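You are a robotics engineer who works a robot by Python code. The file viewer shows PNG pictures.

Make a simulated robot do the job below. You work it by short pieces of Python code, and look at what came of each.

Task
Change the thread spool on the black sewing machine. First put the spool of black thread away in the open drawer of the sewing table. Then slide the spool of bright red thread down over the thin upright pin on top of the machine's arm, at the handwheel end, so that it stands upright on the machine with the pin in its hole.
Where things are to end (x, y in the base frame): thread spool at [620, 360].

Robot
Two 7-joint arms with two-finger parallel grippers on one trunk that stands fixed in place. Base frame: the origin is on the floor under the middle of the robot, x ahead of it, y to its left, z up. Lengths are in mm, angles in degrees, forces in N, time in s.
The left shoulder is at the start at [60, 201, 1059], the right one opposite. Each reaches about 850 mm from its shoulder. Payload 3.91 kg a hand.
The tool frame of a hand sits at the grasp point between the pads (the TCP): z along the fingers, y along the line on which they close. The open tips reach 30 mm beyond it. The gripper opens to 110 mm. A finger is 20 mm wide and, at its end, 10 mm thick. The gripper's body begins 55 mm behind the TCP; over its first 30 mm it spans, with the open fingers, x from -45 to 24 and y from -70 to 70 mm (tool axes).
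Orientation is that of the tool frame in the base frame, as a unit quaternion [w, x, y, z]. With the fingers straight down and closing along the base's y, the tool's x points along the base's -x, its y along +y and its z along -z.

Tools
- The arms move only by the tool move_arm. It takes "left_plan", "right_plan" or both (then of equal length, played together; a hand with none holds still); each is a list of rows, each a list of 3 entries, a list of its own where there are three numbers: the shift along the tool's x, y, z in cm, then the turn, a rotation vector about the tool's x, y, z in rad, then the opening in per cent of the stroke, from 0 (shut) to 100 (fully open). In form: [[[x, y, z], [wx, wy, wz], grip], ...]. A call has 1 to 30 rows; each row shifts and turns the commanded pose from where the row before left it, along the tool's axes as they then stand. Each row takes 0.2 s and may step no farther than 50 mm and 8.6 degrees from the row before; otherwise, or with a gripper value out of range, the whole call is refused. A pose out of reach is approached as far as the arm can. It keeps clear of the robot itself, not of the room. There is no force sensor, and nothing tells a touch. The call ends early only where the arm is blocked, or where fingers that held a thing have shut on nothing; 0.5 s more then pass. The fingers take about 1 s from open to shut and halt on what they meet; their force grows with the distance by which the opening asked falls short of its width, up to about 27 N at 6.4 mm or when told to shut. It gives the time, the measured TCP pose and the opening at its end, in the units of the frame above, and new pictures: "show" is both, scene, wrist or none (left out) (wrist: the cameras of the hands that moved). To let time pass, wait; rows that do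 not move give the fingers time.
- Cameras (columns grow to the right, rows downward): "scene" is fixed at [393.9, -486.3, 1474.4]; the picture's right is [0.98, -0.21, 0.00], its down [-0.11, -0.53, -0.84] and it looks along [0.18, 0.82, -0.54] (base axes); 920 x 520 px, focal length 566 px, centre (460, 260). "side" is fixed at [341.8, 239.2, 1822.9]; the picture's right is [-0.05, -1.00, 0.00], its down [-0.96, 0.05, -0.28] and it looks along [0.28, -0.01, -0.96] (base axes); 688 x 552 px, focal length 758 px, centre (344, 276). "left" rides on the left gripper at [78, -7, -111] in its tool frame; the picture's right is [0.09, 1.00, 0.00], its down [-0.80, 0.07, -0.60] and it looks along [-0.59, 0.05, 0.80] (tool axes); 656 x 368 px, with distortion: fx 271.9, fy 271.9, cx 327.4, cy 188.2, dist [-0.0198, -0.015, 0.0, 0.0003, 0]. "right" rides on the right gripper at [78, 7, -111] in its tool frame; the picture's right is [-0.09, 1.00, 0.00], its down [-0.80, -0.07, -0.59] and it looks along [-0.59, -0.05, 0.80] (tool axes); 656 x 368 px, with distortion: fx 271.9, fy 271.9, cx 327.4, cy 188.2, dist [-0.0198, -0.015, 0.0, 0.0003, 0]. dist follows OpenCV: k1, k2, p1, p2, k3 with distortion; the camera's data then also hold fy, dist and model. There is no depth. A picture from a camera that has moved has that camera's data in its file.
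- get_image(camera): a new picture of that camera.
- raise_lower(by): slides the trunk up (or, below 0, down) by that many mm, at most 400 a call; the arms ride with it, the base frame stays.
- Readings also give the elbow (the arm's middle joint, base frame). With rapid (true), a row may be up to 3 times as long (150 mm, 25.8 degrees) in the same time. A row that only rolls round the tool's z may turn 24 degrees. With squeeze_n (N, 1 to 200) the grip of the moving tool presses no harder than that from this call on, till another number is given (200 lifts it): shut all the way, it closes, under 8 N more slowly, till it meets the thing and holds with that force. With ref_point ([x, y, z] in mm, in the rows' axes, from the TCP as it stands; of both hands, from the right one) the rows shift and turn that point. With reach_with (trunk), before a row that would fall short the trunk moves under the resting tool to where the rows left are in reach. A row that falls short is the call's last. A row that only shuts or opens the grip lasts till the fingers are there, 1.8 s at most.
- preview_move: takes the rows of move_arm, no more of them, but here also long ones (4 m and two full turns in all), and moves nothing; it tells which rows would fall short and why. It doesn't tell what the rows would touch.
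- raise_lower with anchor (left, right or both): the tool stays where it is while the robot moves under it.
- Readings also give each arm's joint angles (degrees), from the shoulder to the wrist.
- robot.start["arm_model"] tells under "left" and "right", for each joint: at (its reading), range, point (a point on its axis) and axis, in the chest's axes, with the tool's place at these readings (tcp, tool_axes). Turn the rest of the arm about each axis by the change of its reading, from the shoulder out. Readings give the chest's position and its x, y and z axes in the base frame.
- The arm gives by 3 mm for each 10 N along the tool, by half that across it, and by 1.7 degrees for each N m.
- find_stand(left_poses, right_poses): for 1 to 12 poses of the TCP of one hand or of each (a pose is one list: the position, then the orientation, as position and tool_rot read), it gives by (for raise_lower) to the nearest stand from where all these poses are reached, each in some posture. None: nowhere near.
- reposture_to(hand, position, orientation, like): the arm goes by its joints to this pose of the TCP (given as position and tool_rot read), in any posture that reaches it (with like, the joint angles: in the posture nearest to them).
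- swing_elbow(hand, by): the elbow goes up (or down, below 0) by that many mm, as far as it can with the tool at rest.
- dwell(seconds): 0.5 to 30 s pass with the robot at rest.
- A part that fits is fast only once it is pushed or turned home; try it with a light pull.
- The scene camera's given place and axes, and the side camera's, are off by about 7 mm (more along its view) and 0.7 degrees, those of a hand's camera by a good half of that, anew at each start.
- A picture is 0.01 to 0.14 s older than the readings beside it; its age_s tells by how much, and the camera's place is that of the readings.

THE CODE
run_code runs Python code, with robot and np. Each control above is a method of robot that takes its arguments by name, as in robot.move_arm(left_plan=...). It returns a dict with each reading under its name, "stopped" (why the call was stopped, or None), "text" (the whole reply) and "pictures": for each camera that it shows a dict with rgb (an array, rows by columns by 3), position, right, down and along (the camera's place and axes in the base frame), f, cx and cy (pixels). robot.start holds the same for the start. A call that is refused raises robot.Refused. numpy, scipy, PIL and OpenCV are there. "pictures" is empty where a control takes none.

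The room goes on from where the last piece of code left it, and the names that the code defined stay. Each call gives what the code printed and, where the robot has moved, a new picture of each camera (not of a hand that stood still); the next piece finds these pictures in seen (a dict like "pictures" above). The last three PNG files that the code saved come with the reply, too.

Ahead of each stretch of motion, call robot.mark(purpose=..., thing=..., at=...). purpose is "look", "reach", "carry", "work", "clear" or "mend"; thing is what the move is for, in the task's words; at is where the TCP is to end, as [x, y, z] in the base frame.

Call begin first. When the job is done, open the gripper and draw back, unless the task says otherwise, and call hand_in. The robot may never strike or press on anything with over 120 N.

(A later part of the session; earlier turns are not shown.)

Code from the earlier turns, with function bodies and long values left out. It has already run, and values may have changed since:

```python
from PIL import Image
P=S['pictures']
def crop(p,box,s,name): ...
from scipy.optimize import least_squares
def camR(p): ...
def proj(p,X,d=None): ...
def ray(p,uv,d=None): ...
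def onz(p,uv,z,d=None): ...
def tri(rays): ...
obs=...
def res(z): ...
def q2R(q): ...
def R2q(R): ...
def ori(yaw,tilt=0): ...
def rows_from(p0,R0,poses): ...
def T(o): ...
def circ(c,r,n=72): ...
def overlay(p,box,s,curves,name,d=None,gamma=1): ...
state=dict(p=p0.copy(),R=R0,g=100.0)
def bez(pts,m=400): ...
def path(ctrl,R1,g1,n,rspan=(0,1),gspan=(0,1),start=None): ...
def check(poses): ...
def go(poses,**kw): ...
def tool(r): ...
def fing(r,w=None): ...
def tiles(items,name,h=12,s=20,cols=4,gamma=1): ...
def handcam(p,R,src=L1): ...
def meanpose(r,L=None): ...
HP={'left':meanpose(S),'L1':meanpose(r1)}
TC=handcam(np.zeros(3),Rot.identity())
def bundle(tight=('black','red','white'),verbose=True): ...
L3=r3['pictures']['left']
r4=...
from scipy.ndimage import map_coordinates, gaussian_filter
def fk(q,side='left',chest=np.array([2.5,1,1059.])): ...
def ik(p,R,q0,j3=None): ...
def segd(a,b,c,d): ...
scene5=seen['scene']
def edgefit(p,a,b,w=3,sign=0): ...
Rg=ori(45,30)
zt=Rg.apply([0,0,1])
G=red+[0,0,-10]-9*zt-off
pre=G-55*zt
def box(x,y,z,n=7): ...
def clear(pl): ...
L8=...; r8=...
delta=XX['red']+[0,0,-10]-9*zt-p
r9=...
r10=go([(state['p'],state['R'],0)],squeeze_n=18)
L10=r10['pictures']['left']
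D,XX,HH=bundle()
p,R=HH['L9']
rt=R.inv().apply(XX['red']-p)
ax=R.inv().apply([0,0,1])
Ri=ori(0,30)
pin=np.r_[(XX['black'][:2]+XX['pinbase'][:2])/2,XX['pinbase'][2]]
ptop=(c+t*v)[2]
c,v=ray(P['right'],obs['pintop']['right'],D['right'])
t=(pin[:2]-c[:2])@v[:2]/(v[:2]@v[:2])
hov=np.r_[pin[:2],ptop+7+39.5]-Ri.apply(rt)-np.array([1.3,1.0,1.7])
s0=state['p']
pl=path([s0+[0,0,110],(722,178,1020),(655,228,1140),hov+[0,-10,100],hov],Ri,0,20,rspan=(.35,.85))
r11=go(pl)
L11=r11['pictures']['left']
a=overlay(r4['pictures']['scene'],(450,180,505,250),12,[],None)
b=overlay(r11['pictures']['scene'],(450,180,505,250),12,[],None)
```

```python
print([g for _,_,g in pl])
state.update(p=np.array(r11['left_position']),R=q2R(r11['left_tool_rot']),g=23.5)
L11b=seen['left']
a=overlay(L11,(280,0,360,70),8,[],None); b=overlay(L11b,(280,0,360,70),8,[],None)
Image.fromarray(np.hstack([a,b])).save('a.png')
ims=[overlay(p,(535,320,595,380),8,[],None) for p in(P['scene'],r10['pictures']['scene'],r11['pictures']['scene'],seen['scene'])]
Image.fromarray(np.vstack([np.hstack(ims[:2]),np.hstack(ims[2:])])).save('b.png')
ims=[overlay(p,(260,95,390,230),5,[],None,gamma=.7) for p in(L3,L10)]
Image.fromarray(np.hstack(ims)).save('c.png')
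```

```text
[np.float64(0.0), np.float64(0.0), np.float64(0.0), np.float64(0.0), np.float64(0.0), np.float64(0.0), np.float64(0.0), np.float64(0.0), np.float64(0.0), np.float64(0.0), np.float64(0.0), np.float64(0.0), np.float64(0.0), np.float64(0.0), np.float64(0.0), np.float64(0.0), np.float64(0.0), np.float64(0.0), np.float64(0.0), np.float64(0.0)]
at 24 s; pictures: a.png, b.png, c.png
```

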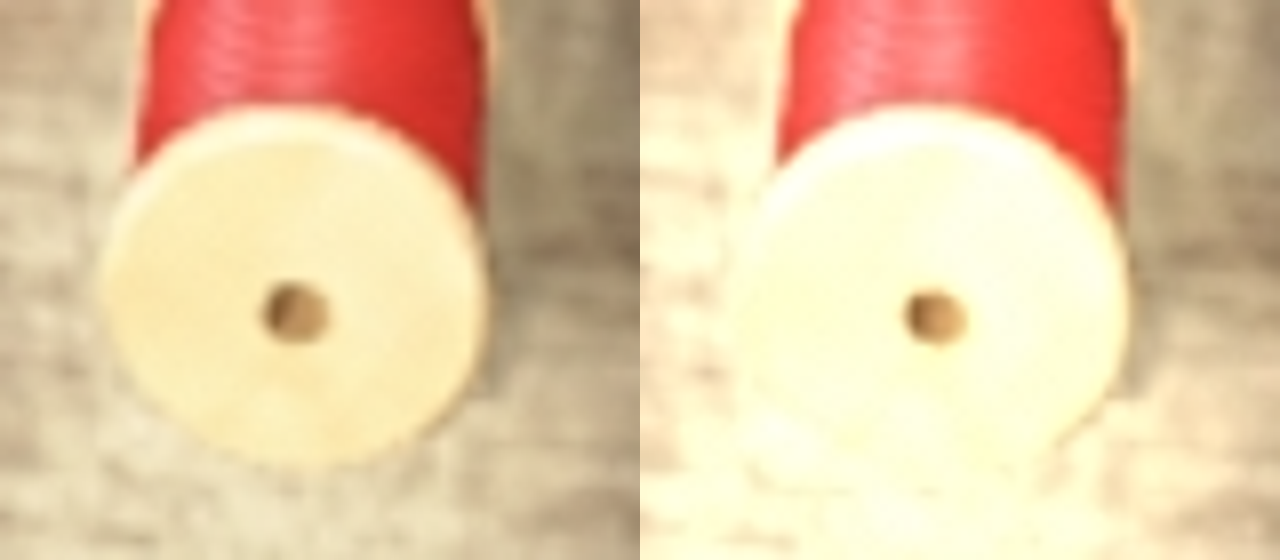

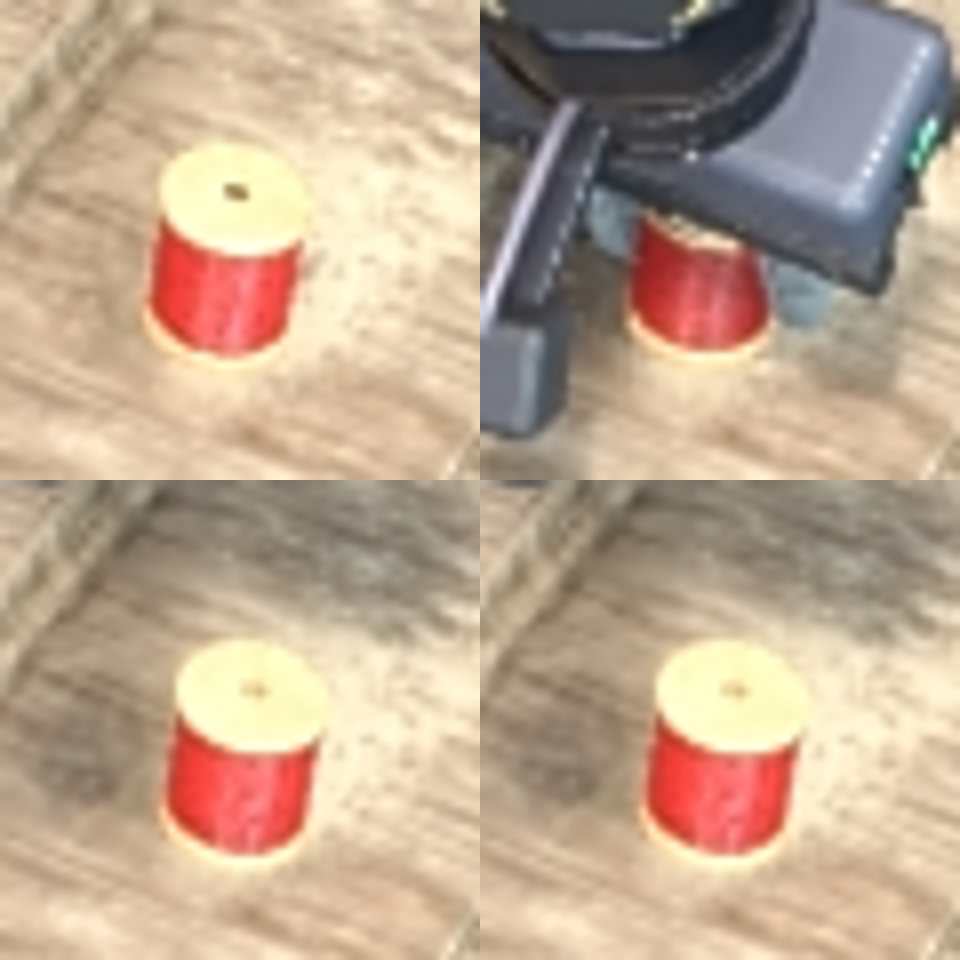

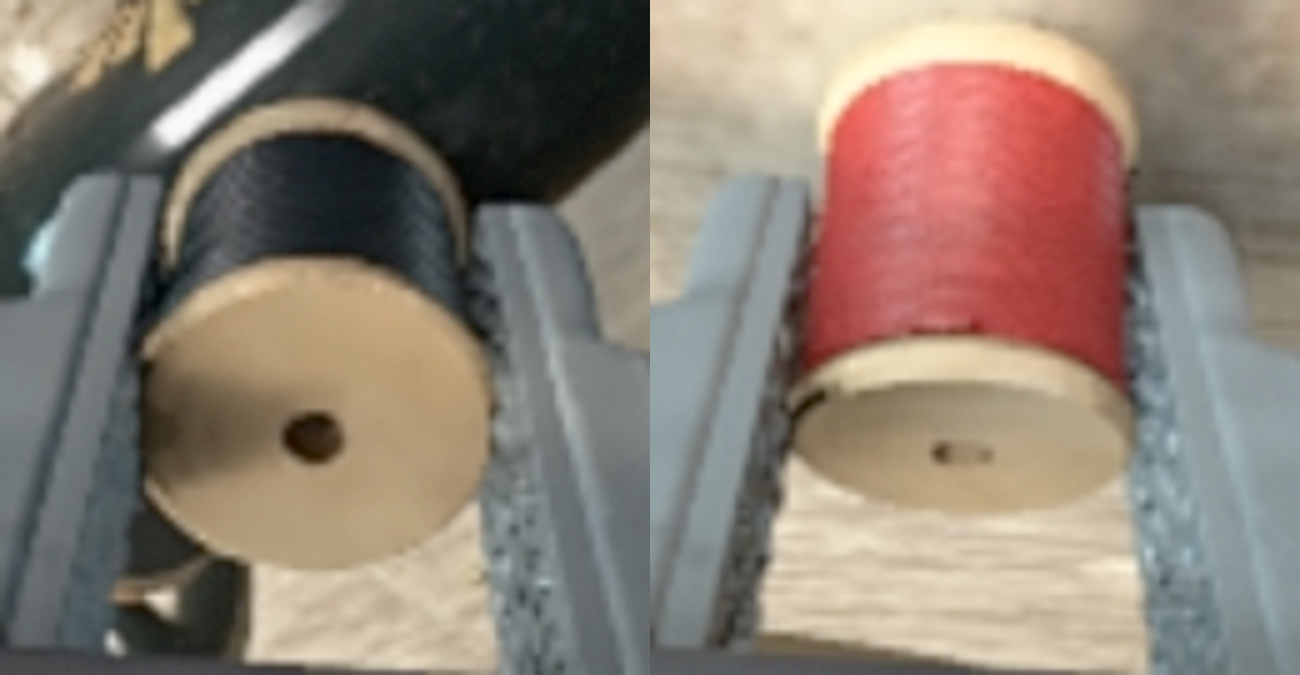

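```python
HP['L11']=meanpose(r11)
obs['red2']=dict(L11=(280+296/8,313/8),scene=(535+254/8,320+(690-480)/8))
obs['plf']['L11']=(230+789/5,20+637/5)
obs['brass']['L11']=(230+740/5,20+688/5)
D,XX,HH=bundle(tight=('black','red','white','red2'))
p,R=HH['L11']
red2=onz(handcam(p,R),obs['red2']['L11'],XX['red'][2],D['left']); print(red2,XX['red2'],red2-XX['red'])
state.update(p=p.copy(),R=R)
G=red2-Rg.apply([-3,0,-1.5])+[0,0,0.5]
pl=path([G-110*zt+[8,8,0],G-55*zt,G],Rg,55,10,gspan=(0,.3))
clear(pl)
robot.mark(purpose='mend',thing='spool of bright red thread',at=[float(a) for a in G])
r12=go(pl,squeeze_n=200)
L12=r12['pictures']['left']
crop(L12,(220,70,430,230),5,'a.png')
```

```text
res bedc left [-1.13  0.23]
  res dB side [-0.9  -0.46]
  res dB right [-0.69 -0.63]
  res plc left [-1.87  1.88]
  res plf scene [-1.    0.13]
  res plf L11 [-0.96  0.29]
cost 44.54431627647418 F [ 9.3  29.15  0.59] Sy [ 24.25  44.88 -65.82  23.09  25.21 -64.82]
scene [ 4.01  1.68  7.01 -0.78  0.25 -0.71]
side [-2.59 -1.31  8.39 -0.3   0.1  -0.17]
right [-1.1   1.45  1.77  0.16 -0.21  0.25]
left [ 1.68  1.57  5.69 -0.13  0.14  0.18]
black [614.96 358.4  988.18] [0.64 0.44 1.14]
red [753.8  229.18 783.75] [0.72 0.74 1.1 ]
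white [584.38 113.9  665.49] [0.72 0.69 1.45]
red2 [755.85 223.98 782.72] [1.46 1.9  2.65]
left [ 347.53  379.02 1250.64] [ 0.03  0.38  0.36 -0.05 -0.02  0.02]
L1 [ 611.92  358.99 1047.04] [-0.86 -0.32 -0.38  0.06  0.01 -0.01]
L2 [613.94 358.49 985.54] [ 0.15  0.09 -0.39  0.07  0.03 -0.01]
L4 [ 615.15  358.53 1040.72] [-0.52  0.07  0.04  0.    0.02  0.01]
L5 [545.45  40.86 717.5 ] [ 0.01 -0.36 -0.22 -0.   -0.   -0.01]
L6 [544.29  41.11 664.  ] [ 0.09  0.23  0.17 -0.   -0.    0.  ]
L8 [732.74 206.81 830.75] [-0.43  0.09 -0.3  -0.    0.01  0.  ]
L9 [749.85 224.63 782.21] [ 0.48 -0.1   0.56  0.   -0.   -0.  ]
L11 [736.97 217.46 900.53] [ 0.62 -0.06  0.32  0.02 -0.04 -0.04]
[755.26 223.43 783.75] [755.85 223.98 782.72] [ 1.46 -5.76  0.  ]
[735.85 215.33 898.45] wheel 32 table 121
[733.17 209.91 891.48] wheel 34 table 114
[731.01 204.35 878.44] wheel 36 table 101
[731.49 202.15 860.5 ] wheel 38 table 83
[734.75 203.87 840.75] wheel 39 table 64
[739.66 208.11 821.71] wheel 40 table 45
[744.99 213.21 805.13] wheel 40 table 28
[749.67 217.83 792.31] wheel 40 table 15
[752.84 221.   784.22] wheel 40 table 7
[753.96 222.12 781.45] wheel 40 table 4
rows 10 max step 20.111519075101427 max turn 0.02590625946429464
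t: 26.8
left_position: [754.2, 221.6, 781.9]
left_tool_rot: [0.237, -0.372, 0.892, 0.099]
left_grip_width: 60.3
left_joint angles: [-7.0, 87.6, -24.3, 28.4, -24.8, 49.5, 64.9]
left_elbow: [395.4, 165.5, 1086.7]
right_position: [382.2, -110.5, 1197.7]
right_tool_rot: [-0.001, 0.0, 1.0, 0.001]
right_grip_width: 110.0
right_joint angles: [-34.8, 12.0, -2.8, 85.1, -16.4, 93.7, 32.5]
right_elbow: [120.0, -277.6, 1384.0]
left joints allow a turn about the tool's z of: [240.0, -110.0]
trunk travel left (down, up): [-503.0, 87.0]
chest position: [3.3, 0.1, 1058.1]
chest axes: [[1.0, 0.0, -0.0024], [0.0, 1.0, 0.0001], [0.0024, -0.0001, 1.0]]
err pos [ 0.24 -0.52  0.45] rot [-0.15  0.18  0.28]
at 27 s; pictures: scene, left, side, a.png
```

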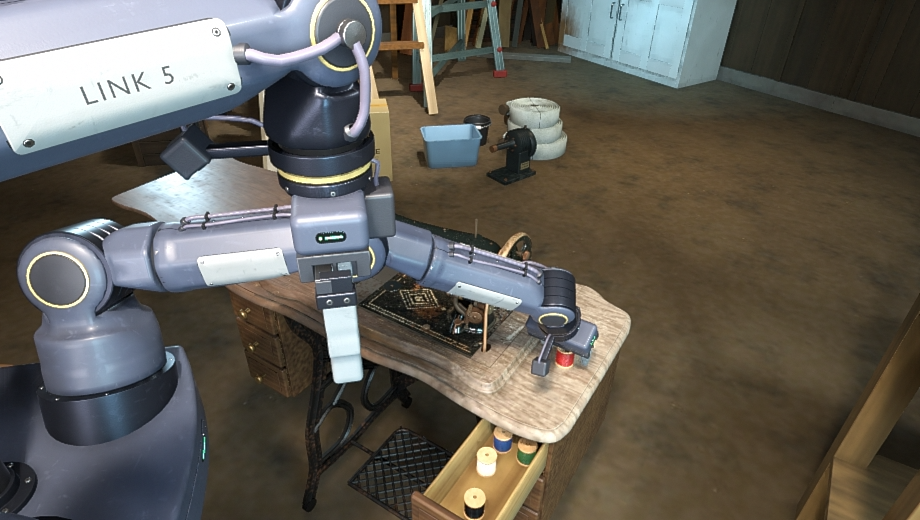

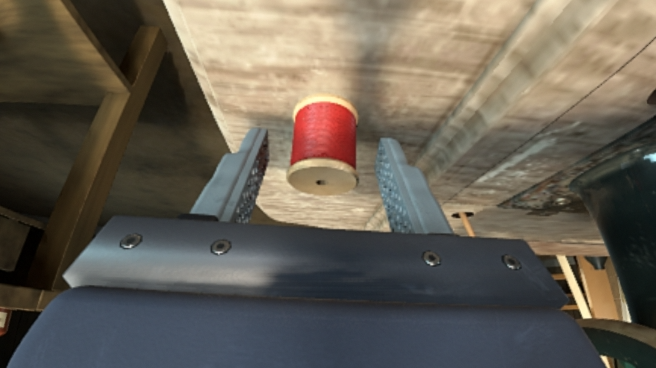

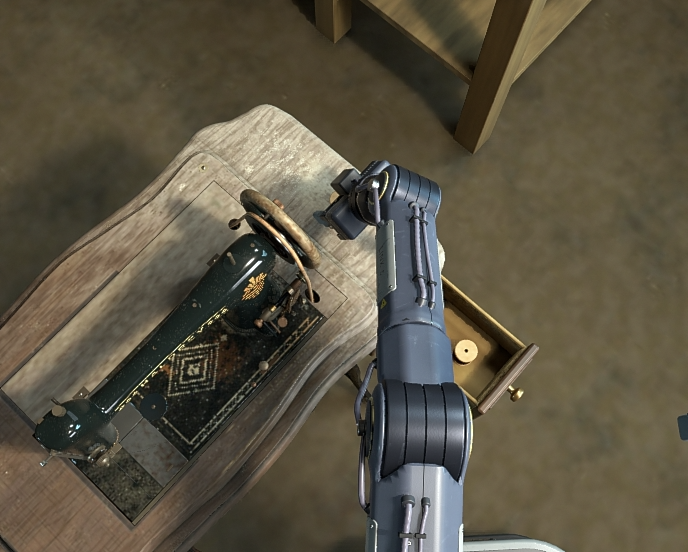

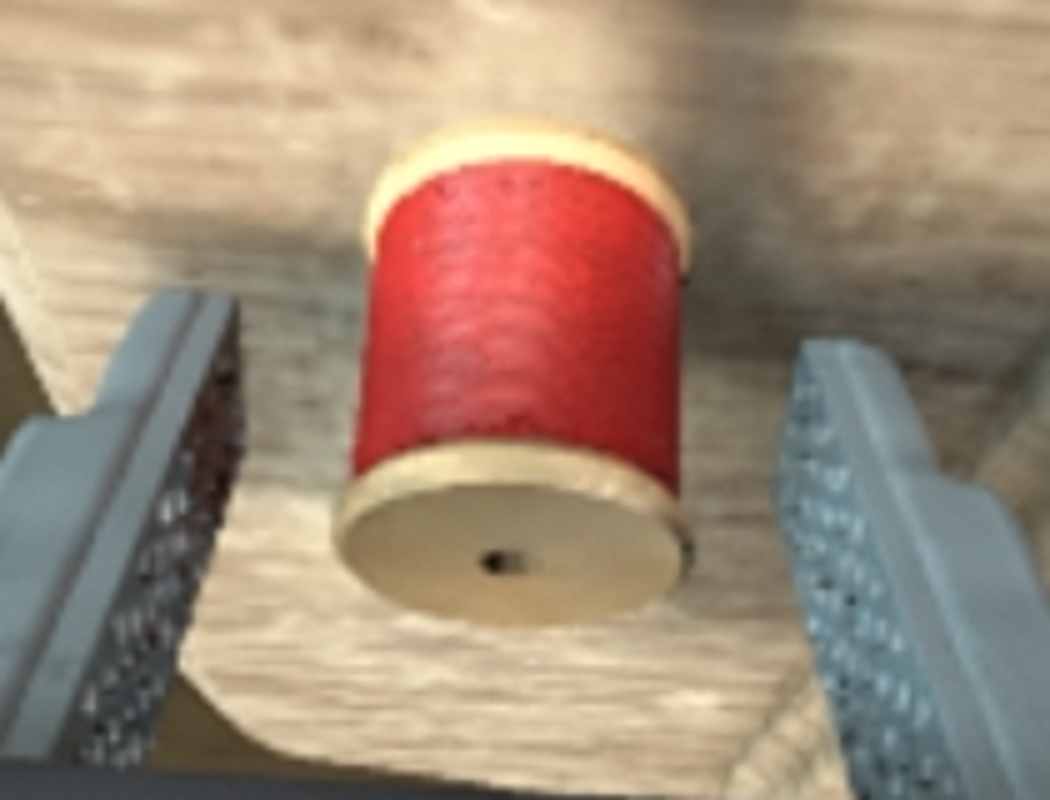

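```python
r13=go([(state['p'],state['R'],0)]*2)
L13=r13['pictures']['left']
tgt=state['p']+[0,0,15]
robot.mark(purpose='carry',thing='spool of bright red thread',at=[float(a) for a in tgt])
r14=go(path([tgt],Rg,0,4))
L14=r14['pictures']['left']
ims=[overlay(p,(260,85,390,230),5,[],None,gamma=.8) for p in(L13,L14)]
Image.fromarray(np.hstack(ims)).save('c.png')
```

```text
rows 2 max step 0.0 max turn 0.0
t: 28.0
left_position: [755.1, 220.1, 781.1]
left_tool_rot: [0.236, -0.371, 0.893, 0.1]
left_grip_width: 33.0
left_joint angles: [-7.0, 87.8, -24.2, 27.9, -24.7, 49.9, 64.7]
left_elbow: [395.5, 167.8, 1084.6]
right_position: [382.2, -110.5, 1197.6]
right_tool_rot: [-0.001, 0.0, 1.0, 0.001]
right_grip_width: 110.0
right_joint angles: [-34.8, 12.0, -2.8, 85.1, -16.4, 93.7, 32.4]
right_elbow: [120.0, -277.6, 1384.0]
left joints allow a turn about the tool's z of: [240.0, -110.0]
trunk travel left (down, up): [-503.0, 87.0]
chest position: [3.3, 0.1, 1058.1]
chest axes: [[1.0, 0.0, -0.0024], [0.0, 1.0, 0.0001], [0.0024, -0.0001, 1.0]]
err pos [ 1.14 -2.02 -0.35] rot [-0.08  0.36  0.17]
rows 4 max step 5.303300858899092 max turn 6.3611093629270335e-15
t: 29.3
left_position: [753.4, 221.8, 796.6]
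left_tool_rot: [0.236, -0.371, 0.893, 0.1]
left_grip_width: 33.0
left_joint angles: [-7.7, 85.8, -24.2, 29.6, -24.6, 50.3, 64.3]
left_elbow: [392.0, 166.0, 1099.8]
right_position: [382.2, -110.5, 1197.6]
right_tool_rot: [-0.001, 0.0, 1.0, 0.001]
right_grip_width: 110.0
right_joint angles: [-34.8, 12.0, -2.8, 85.0, -16.4, 93.7, 32.4]
right_elbow: [120.0, -277.6, 1384.0]
left joints allow a turn about the tool's z of: [240.0, -110.0]
trunk travel left (down, up): [-503.0, 87.0]
chest position: [3.3, 0.1, 1058.1]
chest axes: [[1.0, 0.0, -0.0024], [0.0, 1.0, 0.0001], [0.0024, -0.0001, 1.0]]
err pos [-0.56 -0.32  0.15] rot [-0.08  0.36  0.17]
at 29 s; pictures: scene, left, side, c.png
```

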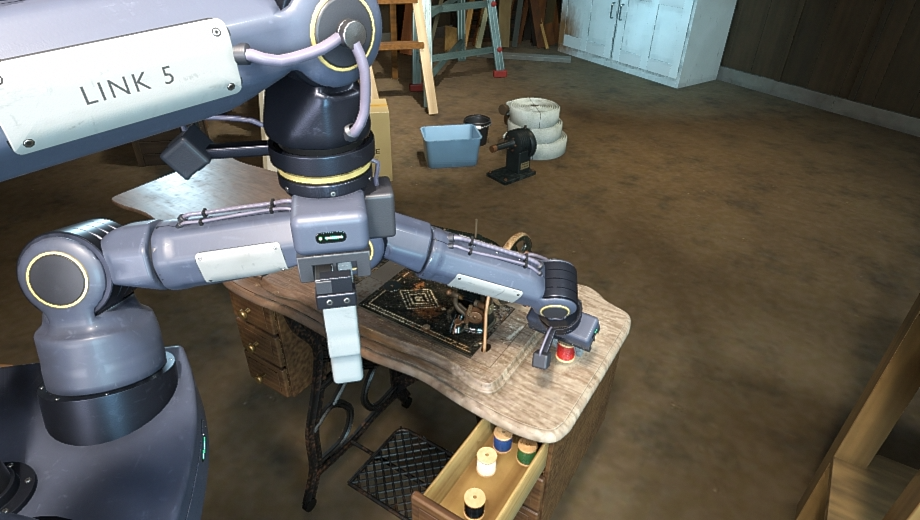

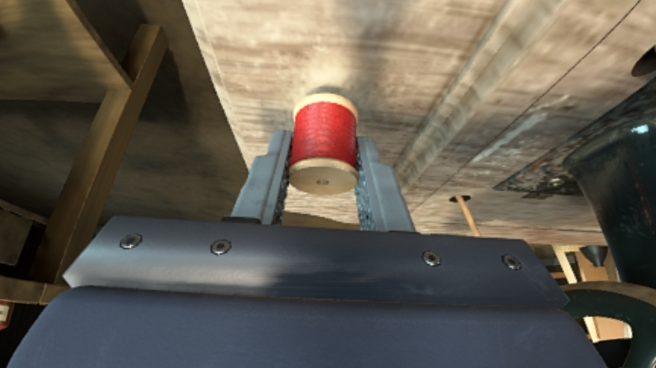

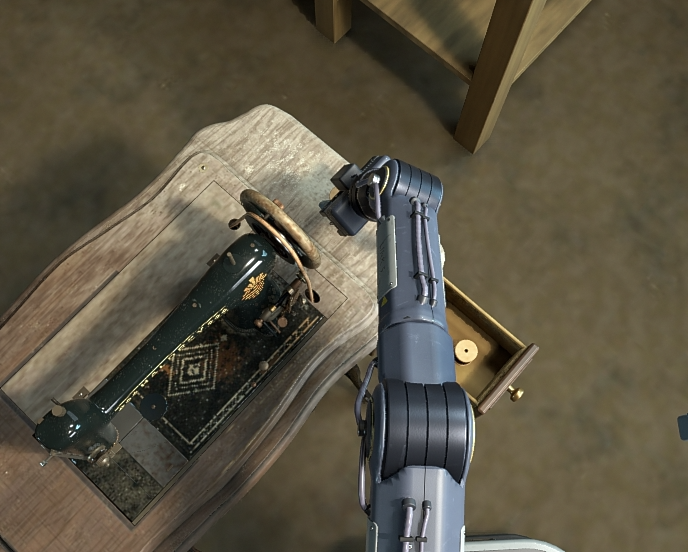

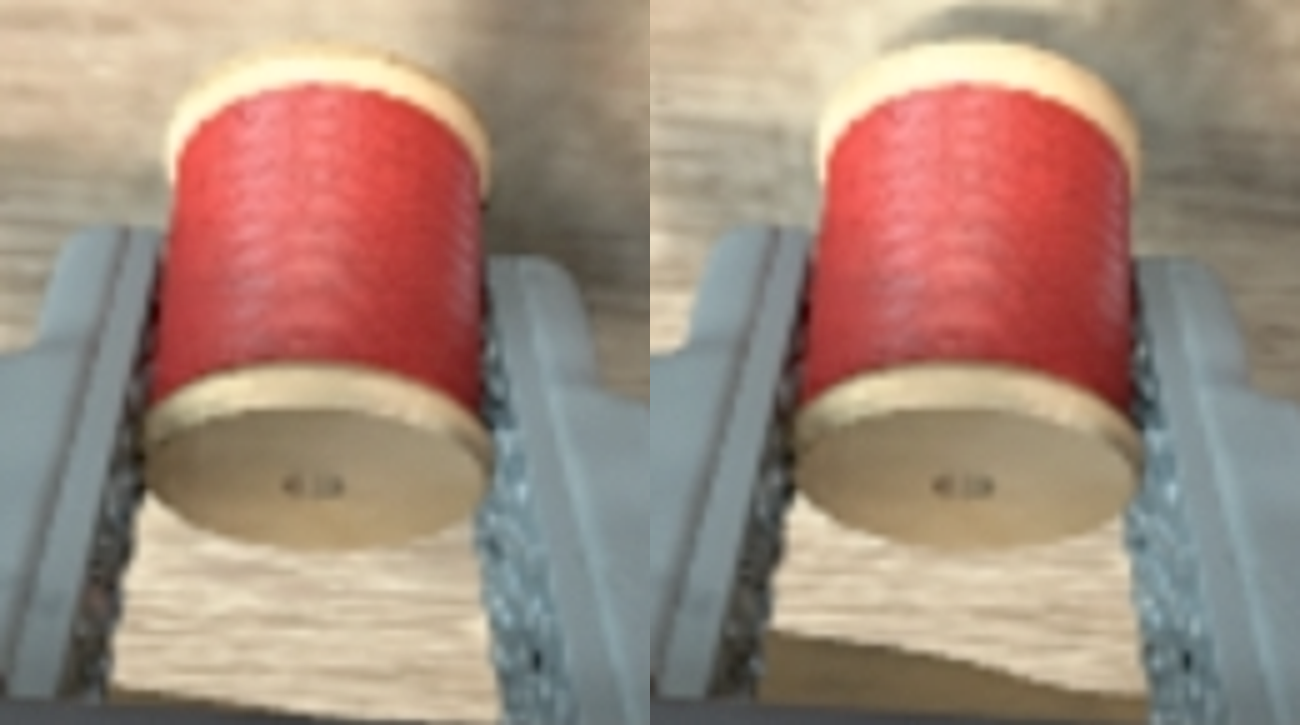

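```python
HP['L12']=((meanpose(r12)[0]+meanpose(r13)[0])/2,meanpose(r12)[1])
obs['red2']['L12']=(322.3,182.4)
D,XX,HH=bundle(tight=('black','red','white','red2'),verbose=False)
p,R=HH['L12']; rt=R.inv().apply(XX['red2']-p); axr=R.inv().apply([0,0,1]); print(rt,axr)
p,R=HH['L2']; print(R.inv().apply(XX['black']-p),XX['black'],XX['pinbase'])
hov=np.r_[pin[:2],984.5+8+40]-Ri.apply([rt[0],0,rt[2]])-np.array([0,-0.5,0]); print(hov)
s0=state['p']
pl=path([s0+[0,0,100],(722,178,1020),(655,228,1140),hov+[0,-10,100],hov],Ri,0,24,rspan=(.35,.85))
r15=go(pl)
L15=r15['pictures']['left']
Image.fromarray(overlay(L15,(230,20,430,220),5,[],None,gamma=.7)).save('a.png')
a=overlay(r4['pictures']['scene'],(450,180,505,250),12,[],None); b=overlay(r15['pictures']['scene'],(450,180,505,250),12,[],None)
Image.fromarray(np.hstack([a,b])).save('b.png')
```

```text
[-2.84 -0.02 -0.09] [-0.5  -0.   -0.87]
[-1.03 -0.08 -2.68] [615.01 358.41 988.22] [615.38 358.56 947.94]
[ 612.84  359.04 1031.  ]
rows 24 max step 30.421163601090942 max turn 5.871665886927395
t: 35.1
left_position: [614.2, 357.9, 1031.2]
left_tool_rot: [0.258, 0.002, 0.966, 0.0]
left_grip_width: 33.0
left_joint angles: [8.7, 28.9, -4.7, 79.9, -13.7, 37.9, -9.5]
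left_elbow: [219.9, 326.8, 1330.3]
right_position: [383.1, -109.8, 1197.1]
right_tool_rot: [-0.001, 0.0, 1.0, 0.0]
right_grip_width: 110.0
right_joint angles: [-34.8, 12.1, -2.8, 85.0, -16.4, 93.7, 32.4]
right_elbow: [120.0, -277.6, 1384.0]
left joints allow a turn about the tool's z of: [190.0, -230.0]
trunk travel left (down, up): [-503.0, 87.0]
chest position: [2.8, 1.1, 1058.4]
chest axes: [[1.0, 0.0, -0.0018], [0.0, 1.0, -0.0005], [0.0018, 0.0005, 1.0]]
err pos [ 1.36 -1.14  0.2 ] rot [ 0.06  0.09 -0.22]
at 35 s; pictures: scene, left, side, a.png, b.png
```

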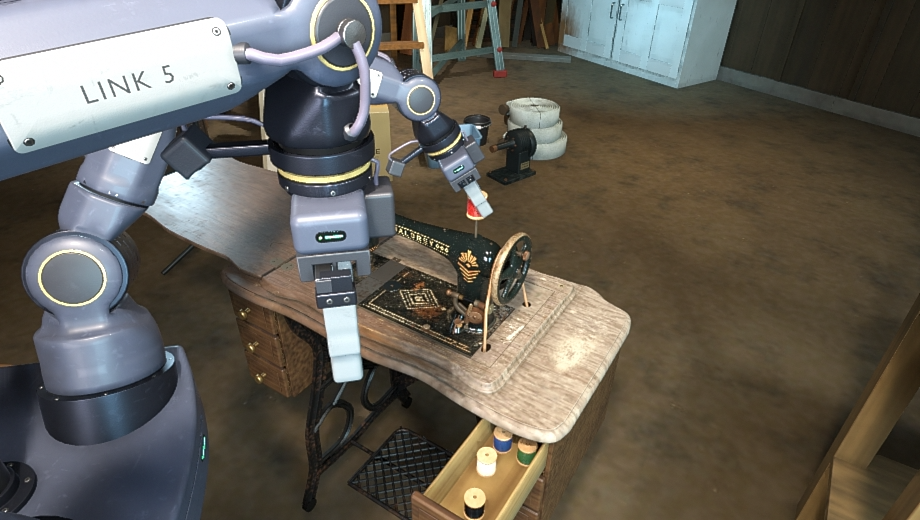

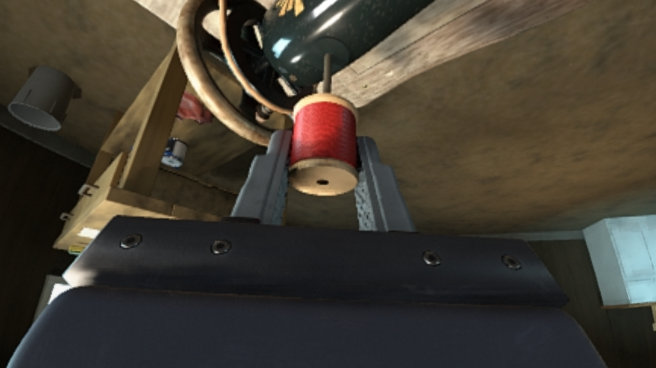

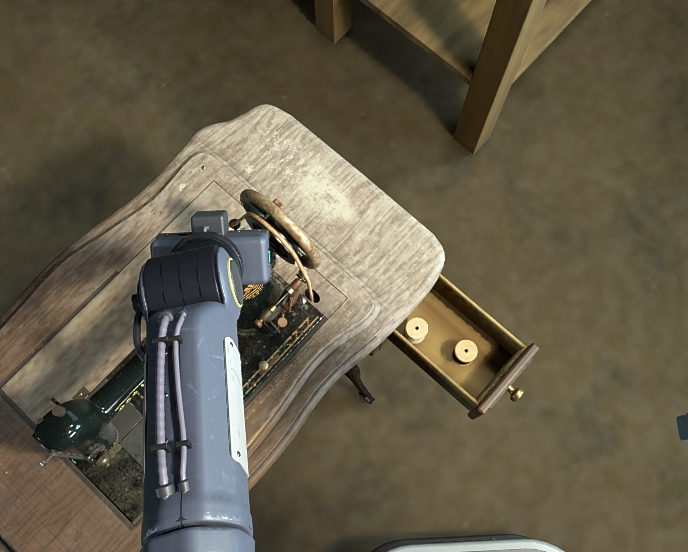

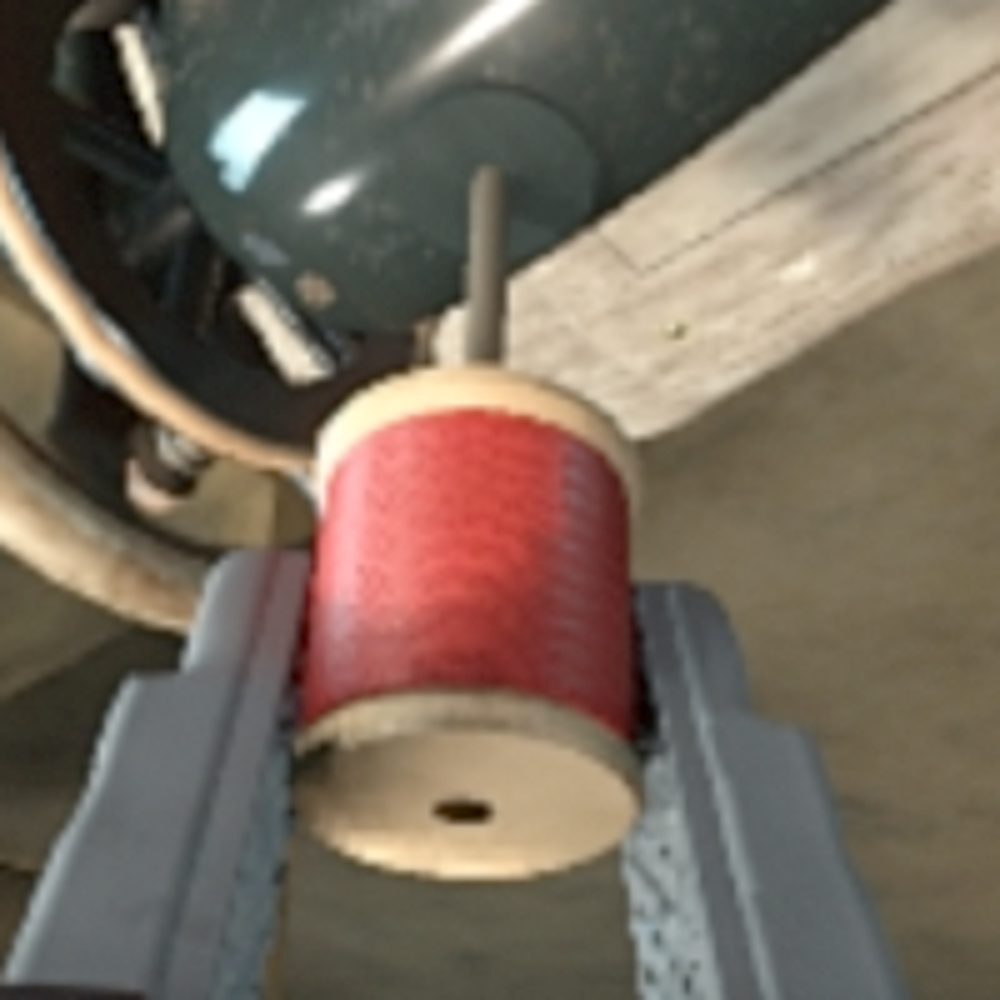

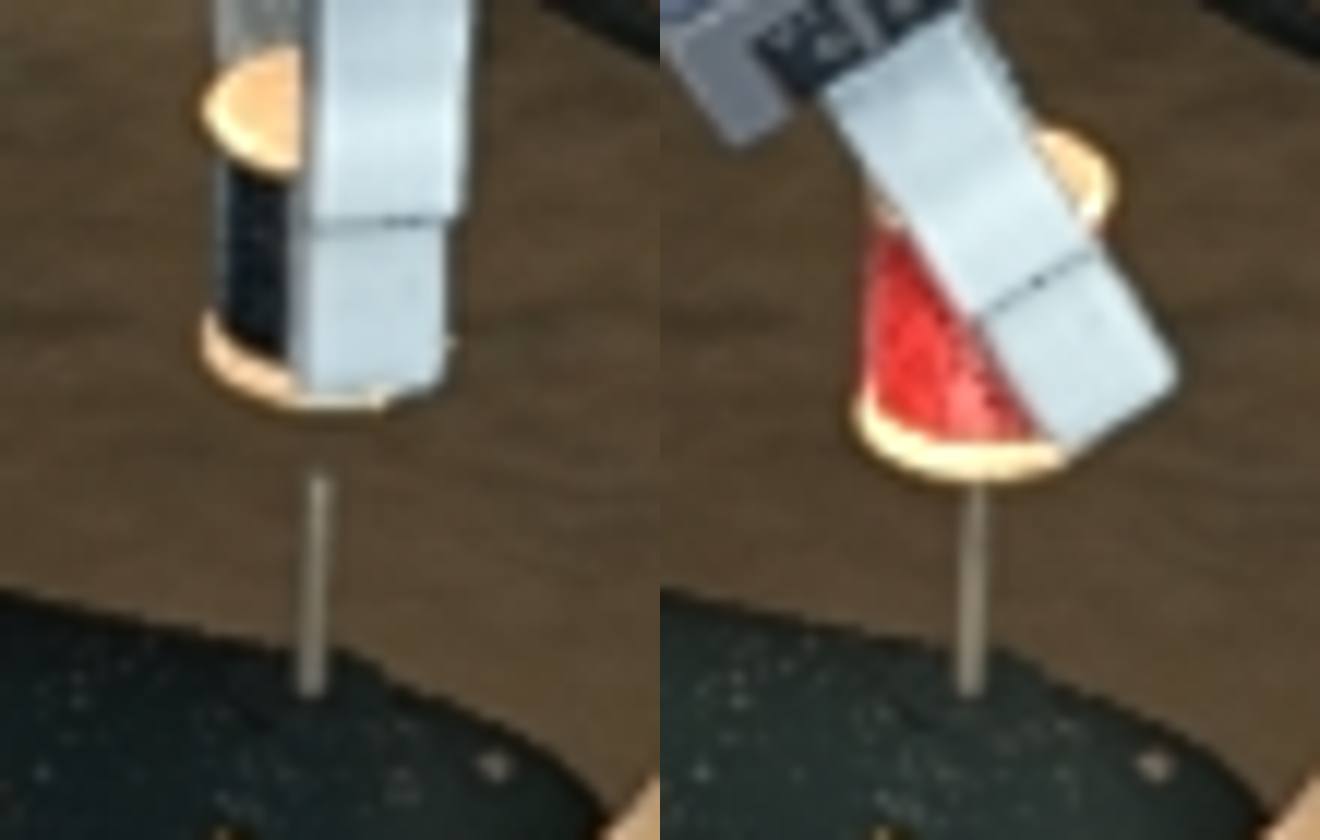

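```python
HP['L15']=meanpose(r15)
obs['oil2']['L15']=(230+314/5,20+290/5)
obs['plf']['L15']=(230+640/5,20+273/5)
obs['brass']['L15']=(230+677/5,20+331/5)
obs['pinbase']['L15']=(230+487/5,20+181/5)
obs['held15']=dict(L15=(230+464/5,20+811/5)); h15=obs.pop('held15')['L15']
D,XX,HH=bundle(tight=('black','red','white','red2','pinbase'),verbose=False)
p15,R15=HH['L15']; print(p15,XX['pinbase'],XX['black'])
p,R=HH['L12']; rt=R.inv().apply(XX['red2']-p); print(rt,'top',p15+R15.apply(rt),'bottom',p15+R15.apply(rt-40*axr))
scs=[r15['pictures']['scene'],seen['scene']]+[robot.get_image(camera='scene')['pictures']['scene'] for i in range(3)]
sc15=dict(scs[0],rgb=np.mean([s_['rgb'] for s_ in scs],0).astype(np.uint8))
def edge_pts(pic,d,c,r,angs,w=2.0,ch=0):
    im=pic['rgb'][...,ch].astype(float); out=[]
    for a in np.radians(angs):
        f=lambda a:proj(pic,np.array(c)+[r*np.cos(a),r*np.sin(a),0],d)
        u=f(a); t=f(a+.01)-f(a-.01); n=np.array([t[1],-t[0]]);n/=np.linalg.norm(n)
        if n@(u-proj(pic,np.array(c),d))<0:n=-n
        s=np.linspace(-w,w,81); v=map_coordinates(im,[u[1]-.5+s*n[1],u[0]-.5+s*n[0]],order=3)
        g=np.clip(-np.gradient(v),0,None)**2; out.append((a,u+n*(g@s)/g.sum(),n))
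    return out
def fitspool(pic,d,top0,arcs,fixr=None,H=40):
    view=top0-pic['position'];view[2]=0;view/=np.linalg.norm(view); l=np.array([view[1],-view[0],0])
    z=np.array([0,0,17.5,0.])
    for it in range(3):
        E=[(h,edge_pts(pic,d,top0+z[0]*l+[0,0,z[1]-h-(z[3] if h>20 else 0)],z[2],an)) for h,an in arcs]
        def f(z):
            r=[ (proj(pic,top0+z[0]*l+[z[2]*np.cos(a),z[2]*np.sin(a),z[1]-h-(z[3] if h>20 else 0)],d)-u)@n for h,e in E for a,u,n in e]
            return np.r_[r,z[3]*.1,(z[2]-fixr)*10 if fixr else 0]
        s=least_squares(f,z); z=s.x
    return z,np.sqrt(2*s.cost/len(s.fun)),l
def pinlat(pic,d,ref,l,rows):
    im=pic['rgb'].astype(float).mean(2); o=[]
    for v in rows:
        u0=476; seg=im[v,u0-5:u0+5]; bg=np.mean(np.r_[seg[:2],seg[-2:]]); w=np.clip(seg-bg,0,None)[2:-2]; u=(w@(np.arange(u0-3,u0+3)+.5))/w.sum()
        c,vv=ray(pic,(u,v+.5),d); t=(ref[:2]-c[:2])@vv[:2]/(vv[:2]@vv[:2]); X=c+t*vv; o.append(((X-ref)@l,X[2]))
    return np.array(o)
ref=np.r_[XX['pinbase'][:2],988.]
arcs_all=[(0.7,np.arange(-15,166,10)),(39.3,np.arange(170,345,10))]
arcs=[(0.7,np.arange(-15,40,6)),(39.3,np.arange(170,290,8))]
print('black start full',fitspool(P['scene'],D['scene'],ref,arcs_all))
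zb,_,l=fitspool(P['scene'],D['scene'],ref,arcs);print('black start same arcs',zb)
print('red',fitspool(sc15,D['scene'],ref+[0,0,44],arcs))
print('red fixr',fitspool(sc15,D['scene'],ref+[0,0,44],arcs,zb[2]))
print('red bottom only',fitspool(sc15,D['scene'],ref+[0,0,44],arcs[1:],zb[2]))
print(pinlat(sc15,D['scene'],ref,l,range(223,237)).T)
print(pinlat(scene5,D['scene'],ref,l,range(221,237)).T)
# hand camera
C15=handcam(p15,R15,L15)
im=L15['rgb'].astype(float)
def mid_edges(ch,v,a,b,sa,sb,w=2.5):
    o=[]
    for u,sg in((a,sa),(b,sb)):
        s=np.linspace(-w,w,81); x=map_coordinates(ch,[v-.5+0*s,u-.5+s],order=3); g=np.clip(sg*np.gradient(x),0,None)**2; o.append(u+g@s/g.sum())
    return o
def yat(uv,x=ref[0]):
    c,v=ray(C15,uv,D['left']); return c+v*(x-c[0])/v[0]
for v in(58,61,64,67,70,72):
    a,b=mid_edges(im[...,0],v,324,330.7,1,-1); print('pin',v,round(a,2),round(b,2),yat(((a+b)/2,v)),round(yat((b,v))[1]-yat((a,v))[1],2))
for v in(85,88,90):
    a,b=mid_edges(im[...,0],v,323.2,331,-1,1); print('pin',v,round(a,2),round(b,2),yat(((a+b)/2,v)),round(yat((b,v))[1]-yat((a,v))[1],2))
print('top hole',yat(h15))
top=yat(h15)
overlay(C15,(280,40,375,205),7,[circ(top-[0,0,h],17.6) for h in(.7,39.3)]+[np.array([[*XX['pinbase'][:2],z] for z in np.linspace(948,984.5,12)])],'a.png',D['left'],gamma=.7)
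print('bottom',fitspool(C15,D['left'],top,[(39.3,np.r_[np.arange(205,255,5),np.arange(174,187,6),np.arange(100,118,5)])]))
print('bottom (table bg)',fitspool(dict(C15,rgb=L14['rgb']),D['left'],top,[(39.3,np.arange(100,260,5))]))
```

```text
[ 613.43  358.84 1031.21] [615.25 358.05 948.29] [614.99 358.23 988.32]
[-2.83 -0.02 -0.21] top [ 615.77  358.8  1032.8 ] bottom [615.9  358.88 992.8 ]
black start full (array([-0.08,  1.61, 17.37,  1.15]), np.float64(0.10768095554817608), array([ 0.97, -0.25,  0.  ]))
black start same arcs [ 0.14  1.11 17.62  0.57]
red (array([-0.2 ,  2.01, 17.48,  1.1 ]), np.float64(0.07999859626457513), array([ 0.97, -0.25,  0.  ]))
red fixr (array([-0.2 ,  1.88, 17.61,  0.87]), np.float64(0.08510749783189375), array([ 0.97, -0.25,  0.  ]))
red bottom only (array([-0.12,  0.99, 17.62,  0.  ]), np.float64(0.0867233435977763), array([ 0.97, -0.25,  0.  ]))
[[ -0.21  -0.23  -0.43  -0.3   -0.24  -0.27  -0.34  -0.34  -0.33  -0.38  -0.32  -0.46  -0.42  -0.4 ]
 [976.76 974.74 972.7  970.68 968.64 966.6  964.55 962.5  960.44 958.38 956.32 954.24 952.17 950.09]]
[[ -0.24  -0.21  -0.21  -0.14  -0.22  -0.26  -0.3   -0.31  -0.42  -0.34  -0.24  -0.45  -0.36  -0.53  -0.65  -0.58]
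 [980.8  978.78 976.76 974.74 972.71 970.68 968.64 966.6  964.55 962.5  960.45 958.38 956.32 954.24 952.16 950.09]]
pin 58 324.13 329.61 [615.25 357.72 949.83] 3.33
pin 61 324.06 329.59 [615.25 357.79 952.35] 3.34
pin 64 324.02 329.39 [615.25 357.82 954.84] 3.21
pin 67 324.0 329.28 [615.25 357.88 957.3 ] 3.14
pin 70 323.98 329.11 [615.25 357.92 959.73] 3.04
pin 72 323.95 329.28 [615.25 358.02 961.32] 3.14
pin 85 323.27 331.31 [615.25 358.81 971.35] 4.61
pin 88 323.08 331.26 [615.25 358.83 973.6 ] 4.67
pin 90 323.14 331.23 [615.25 358.89 975.08] 4.6
top hole [ 615.25  359.   1032.91]
bottom (array([ 0.51,  0.23, 17.48,  0.  ]), np.float64(0.2307037867196593), array([ 0.05, -1.  ,  0.  ]))
bottom (table bg) (array([ 0.35, -0.26, 17.16, -0.  ]), np.float64(0.19200108283618916), array([ 0.05, -1.  ,  0.  ]))
at 35 s; pictures: a.png
```

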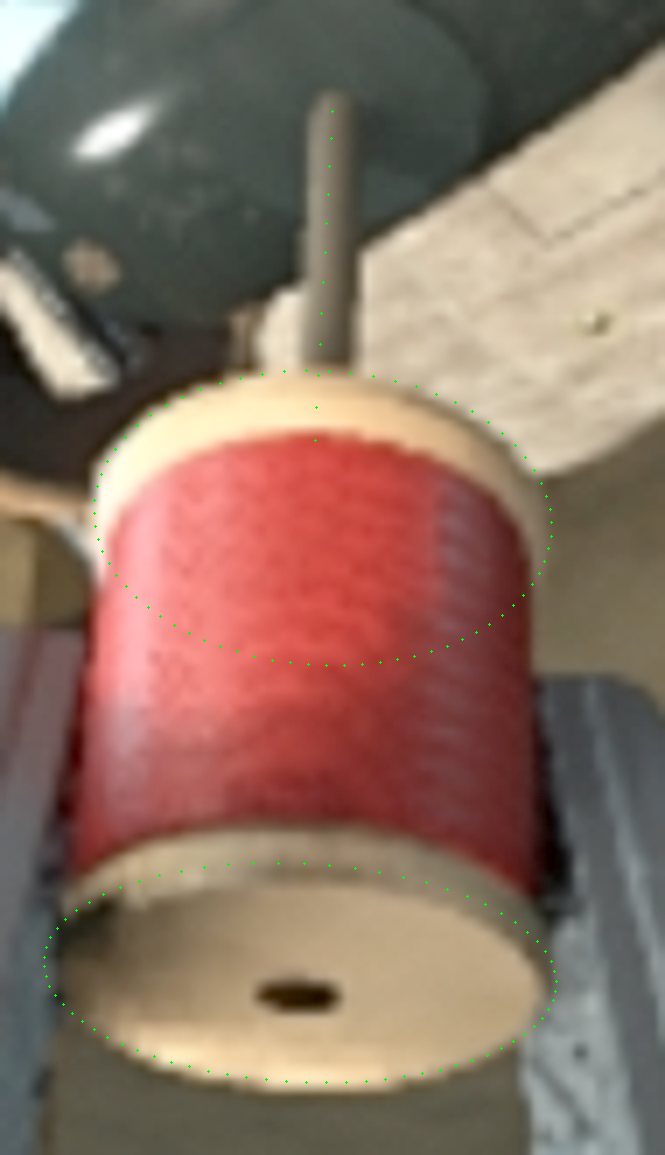

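```python
fin=state['p']+[0,0,-44.5]
robot.mark(purpose='work',thing='spool of bright red thread',at=[float(a) for a in fin])
r16=go(path([state['p']+[0,0,-14]],Ri,0,6))
L16=r16['pictures']['left']
Image.fromarray(np.hstack([overlay(p,(270,35,385,205),6,[],None,gamma=.7) for p in(L15,L16)])).save('a.png')
Image.fromarray(np.hstack([overlay(r_['pictures']['scene'],(450,180,505,250),12,[],None) for r_ in(r15,r16)])).save('b.png')
print(fitspool(r16['pictures']['scene'],D['scene'],ref+[0,0,30],arcs))
```

```text
rows 6 max step 3.5 max turn 1.5902773407317584e-15
t: 36.6
left_position: [612.5, 358.9, 1017.0]
left_tool_rot: [0.258, 0.001, 0.966, 0.001]
left_grip_width: 33.0
left_joint angles: [9.3, 29.8, -4.8, 81.1, -13.6, 35.8, -9.7]
left_elbow: [226.4, 329.8, 1324.7]
right_position: [383.1, -109.7, 1197.1]
right_tool_rot: [-0.001, 0.0, 1.0, 0.0]
right_grip_width: 110.0
right_joint angles: [-34.8, 12.1, -2.8, 85.0, -16.4, 93.7, 32.4]
right_elbow: [120.0, -277.6, 1384.0]
left joints allow a turn about the tool's z of: [190.0, -230.0]
trunk travel left (down, up): [-503.0, 87.0]
chest position: [2.8, 1.1, 1058.4]
chest axes: [[1.0, 0.0, -0.0018], [0.0, 1.0, -0.0005], [0.0018, 0.0005, 1.0]]
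err pos [-0.34 -0.14 -0.  ] rot [ 0.14  0.09 -0.08]
(array([-0.72,  2.1 , 17.71,  0.69]), np.float64(0.11595409081503814), array([ 0.97, -0.25,  0.  ]))
at 37 s; pictures: scene, left, side, a.png, b.png
```

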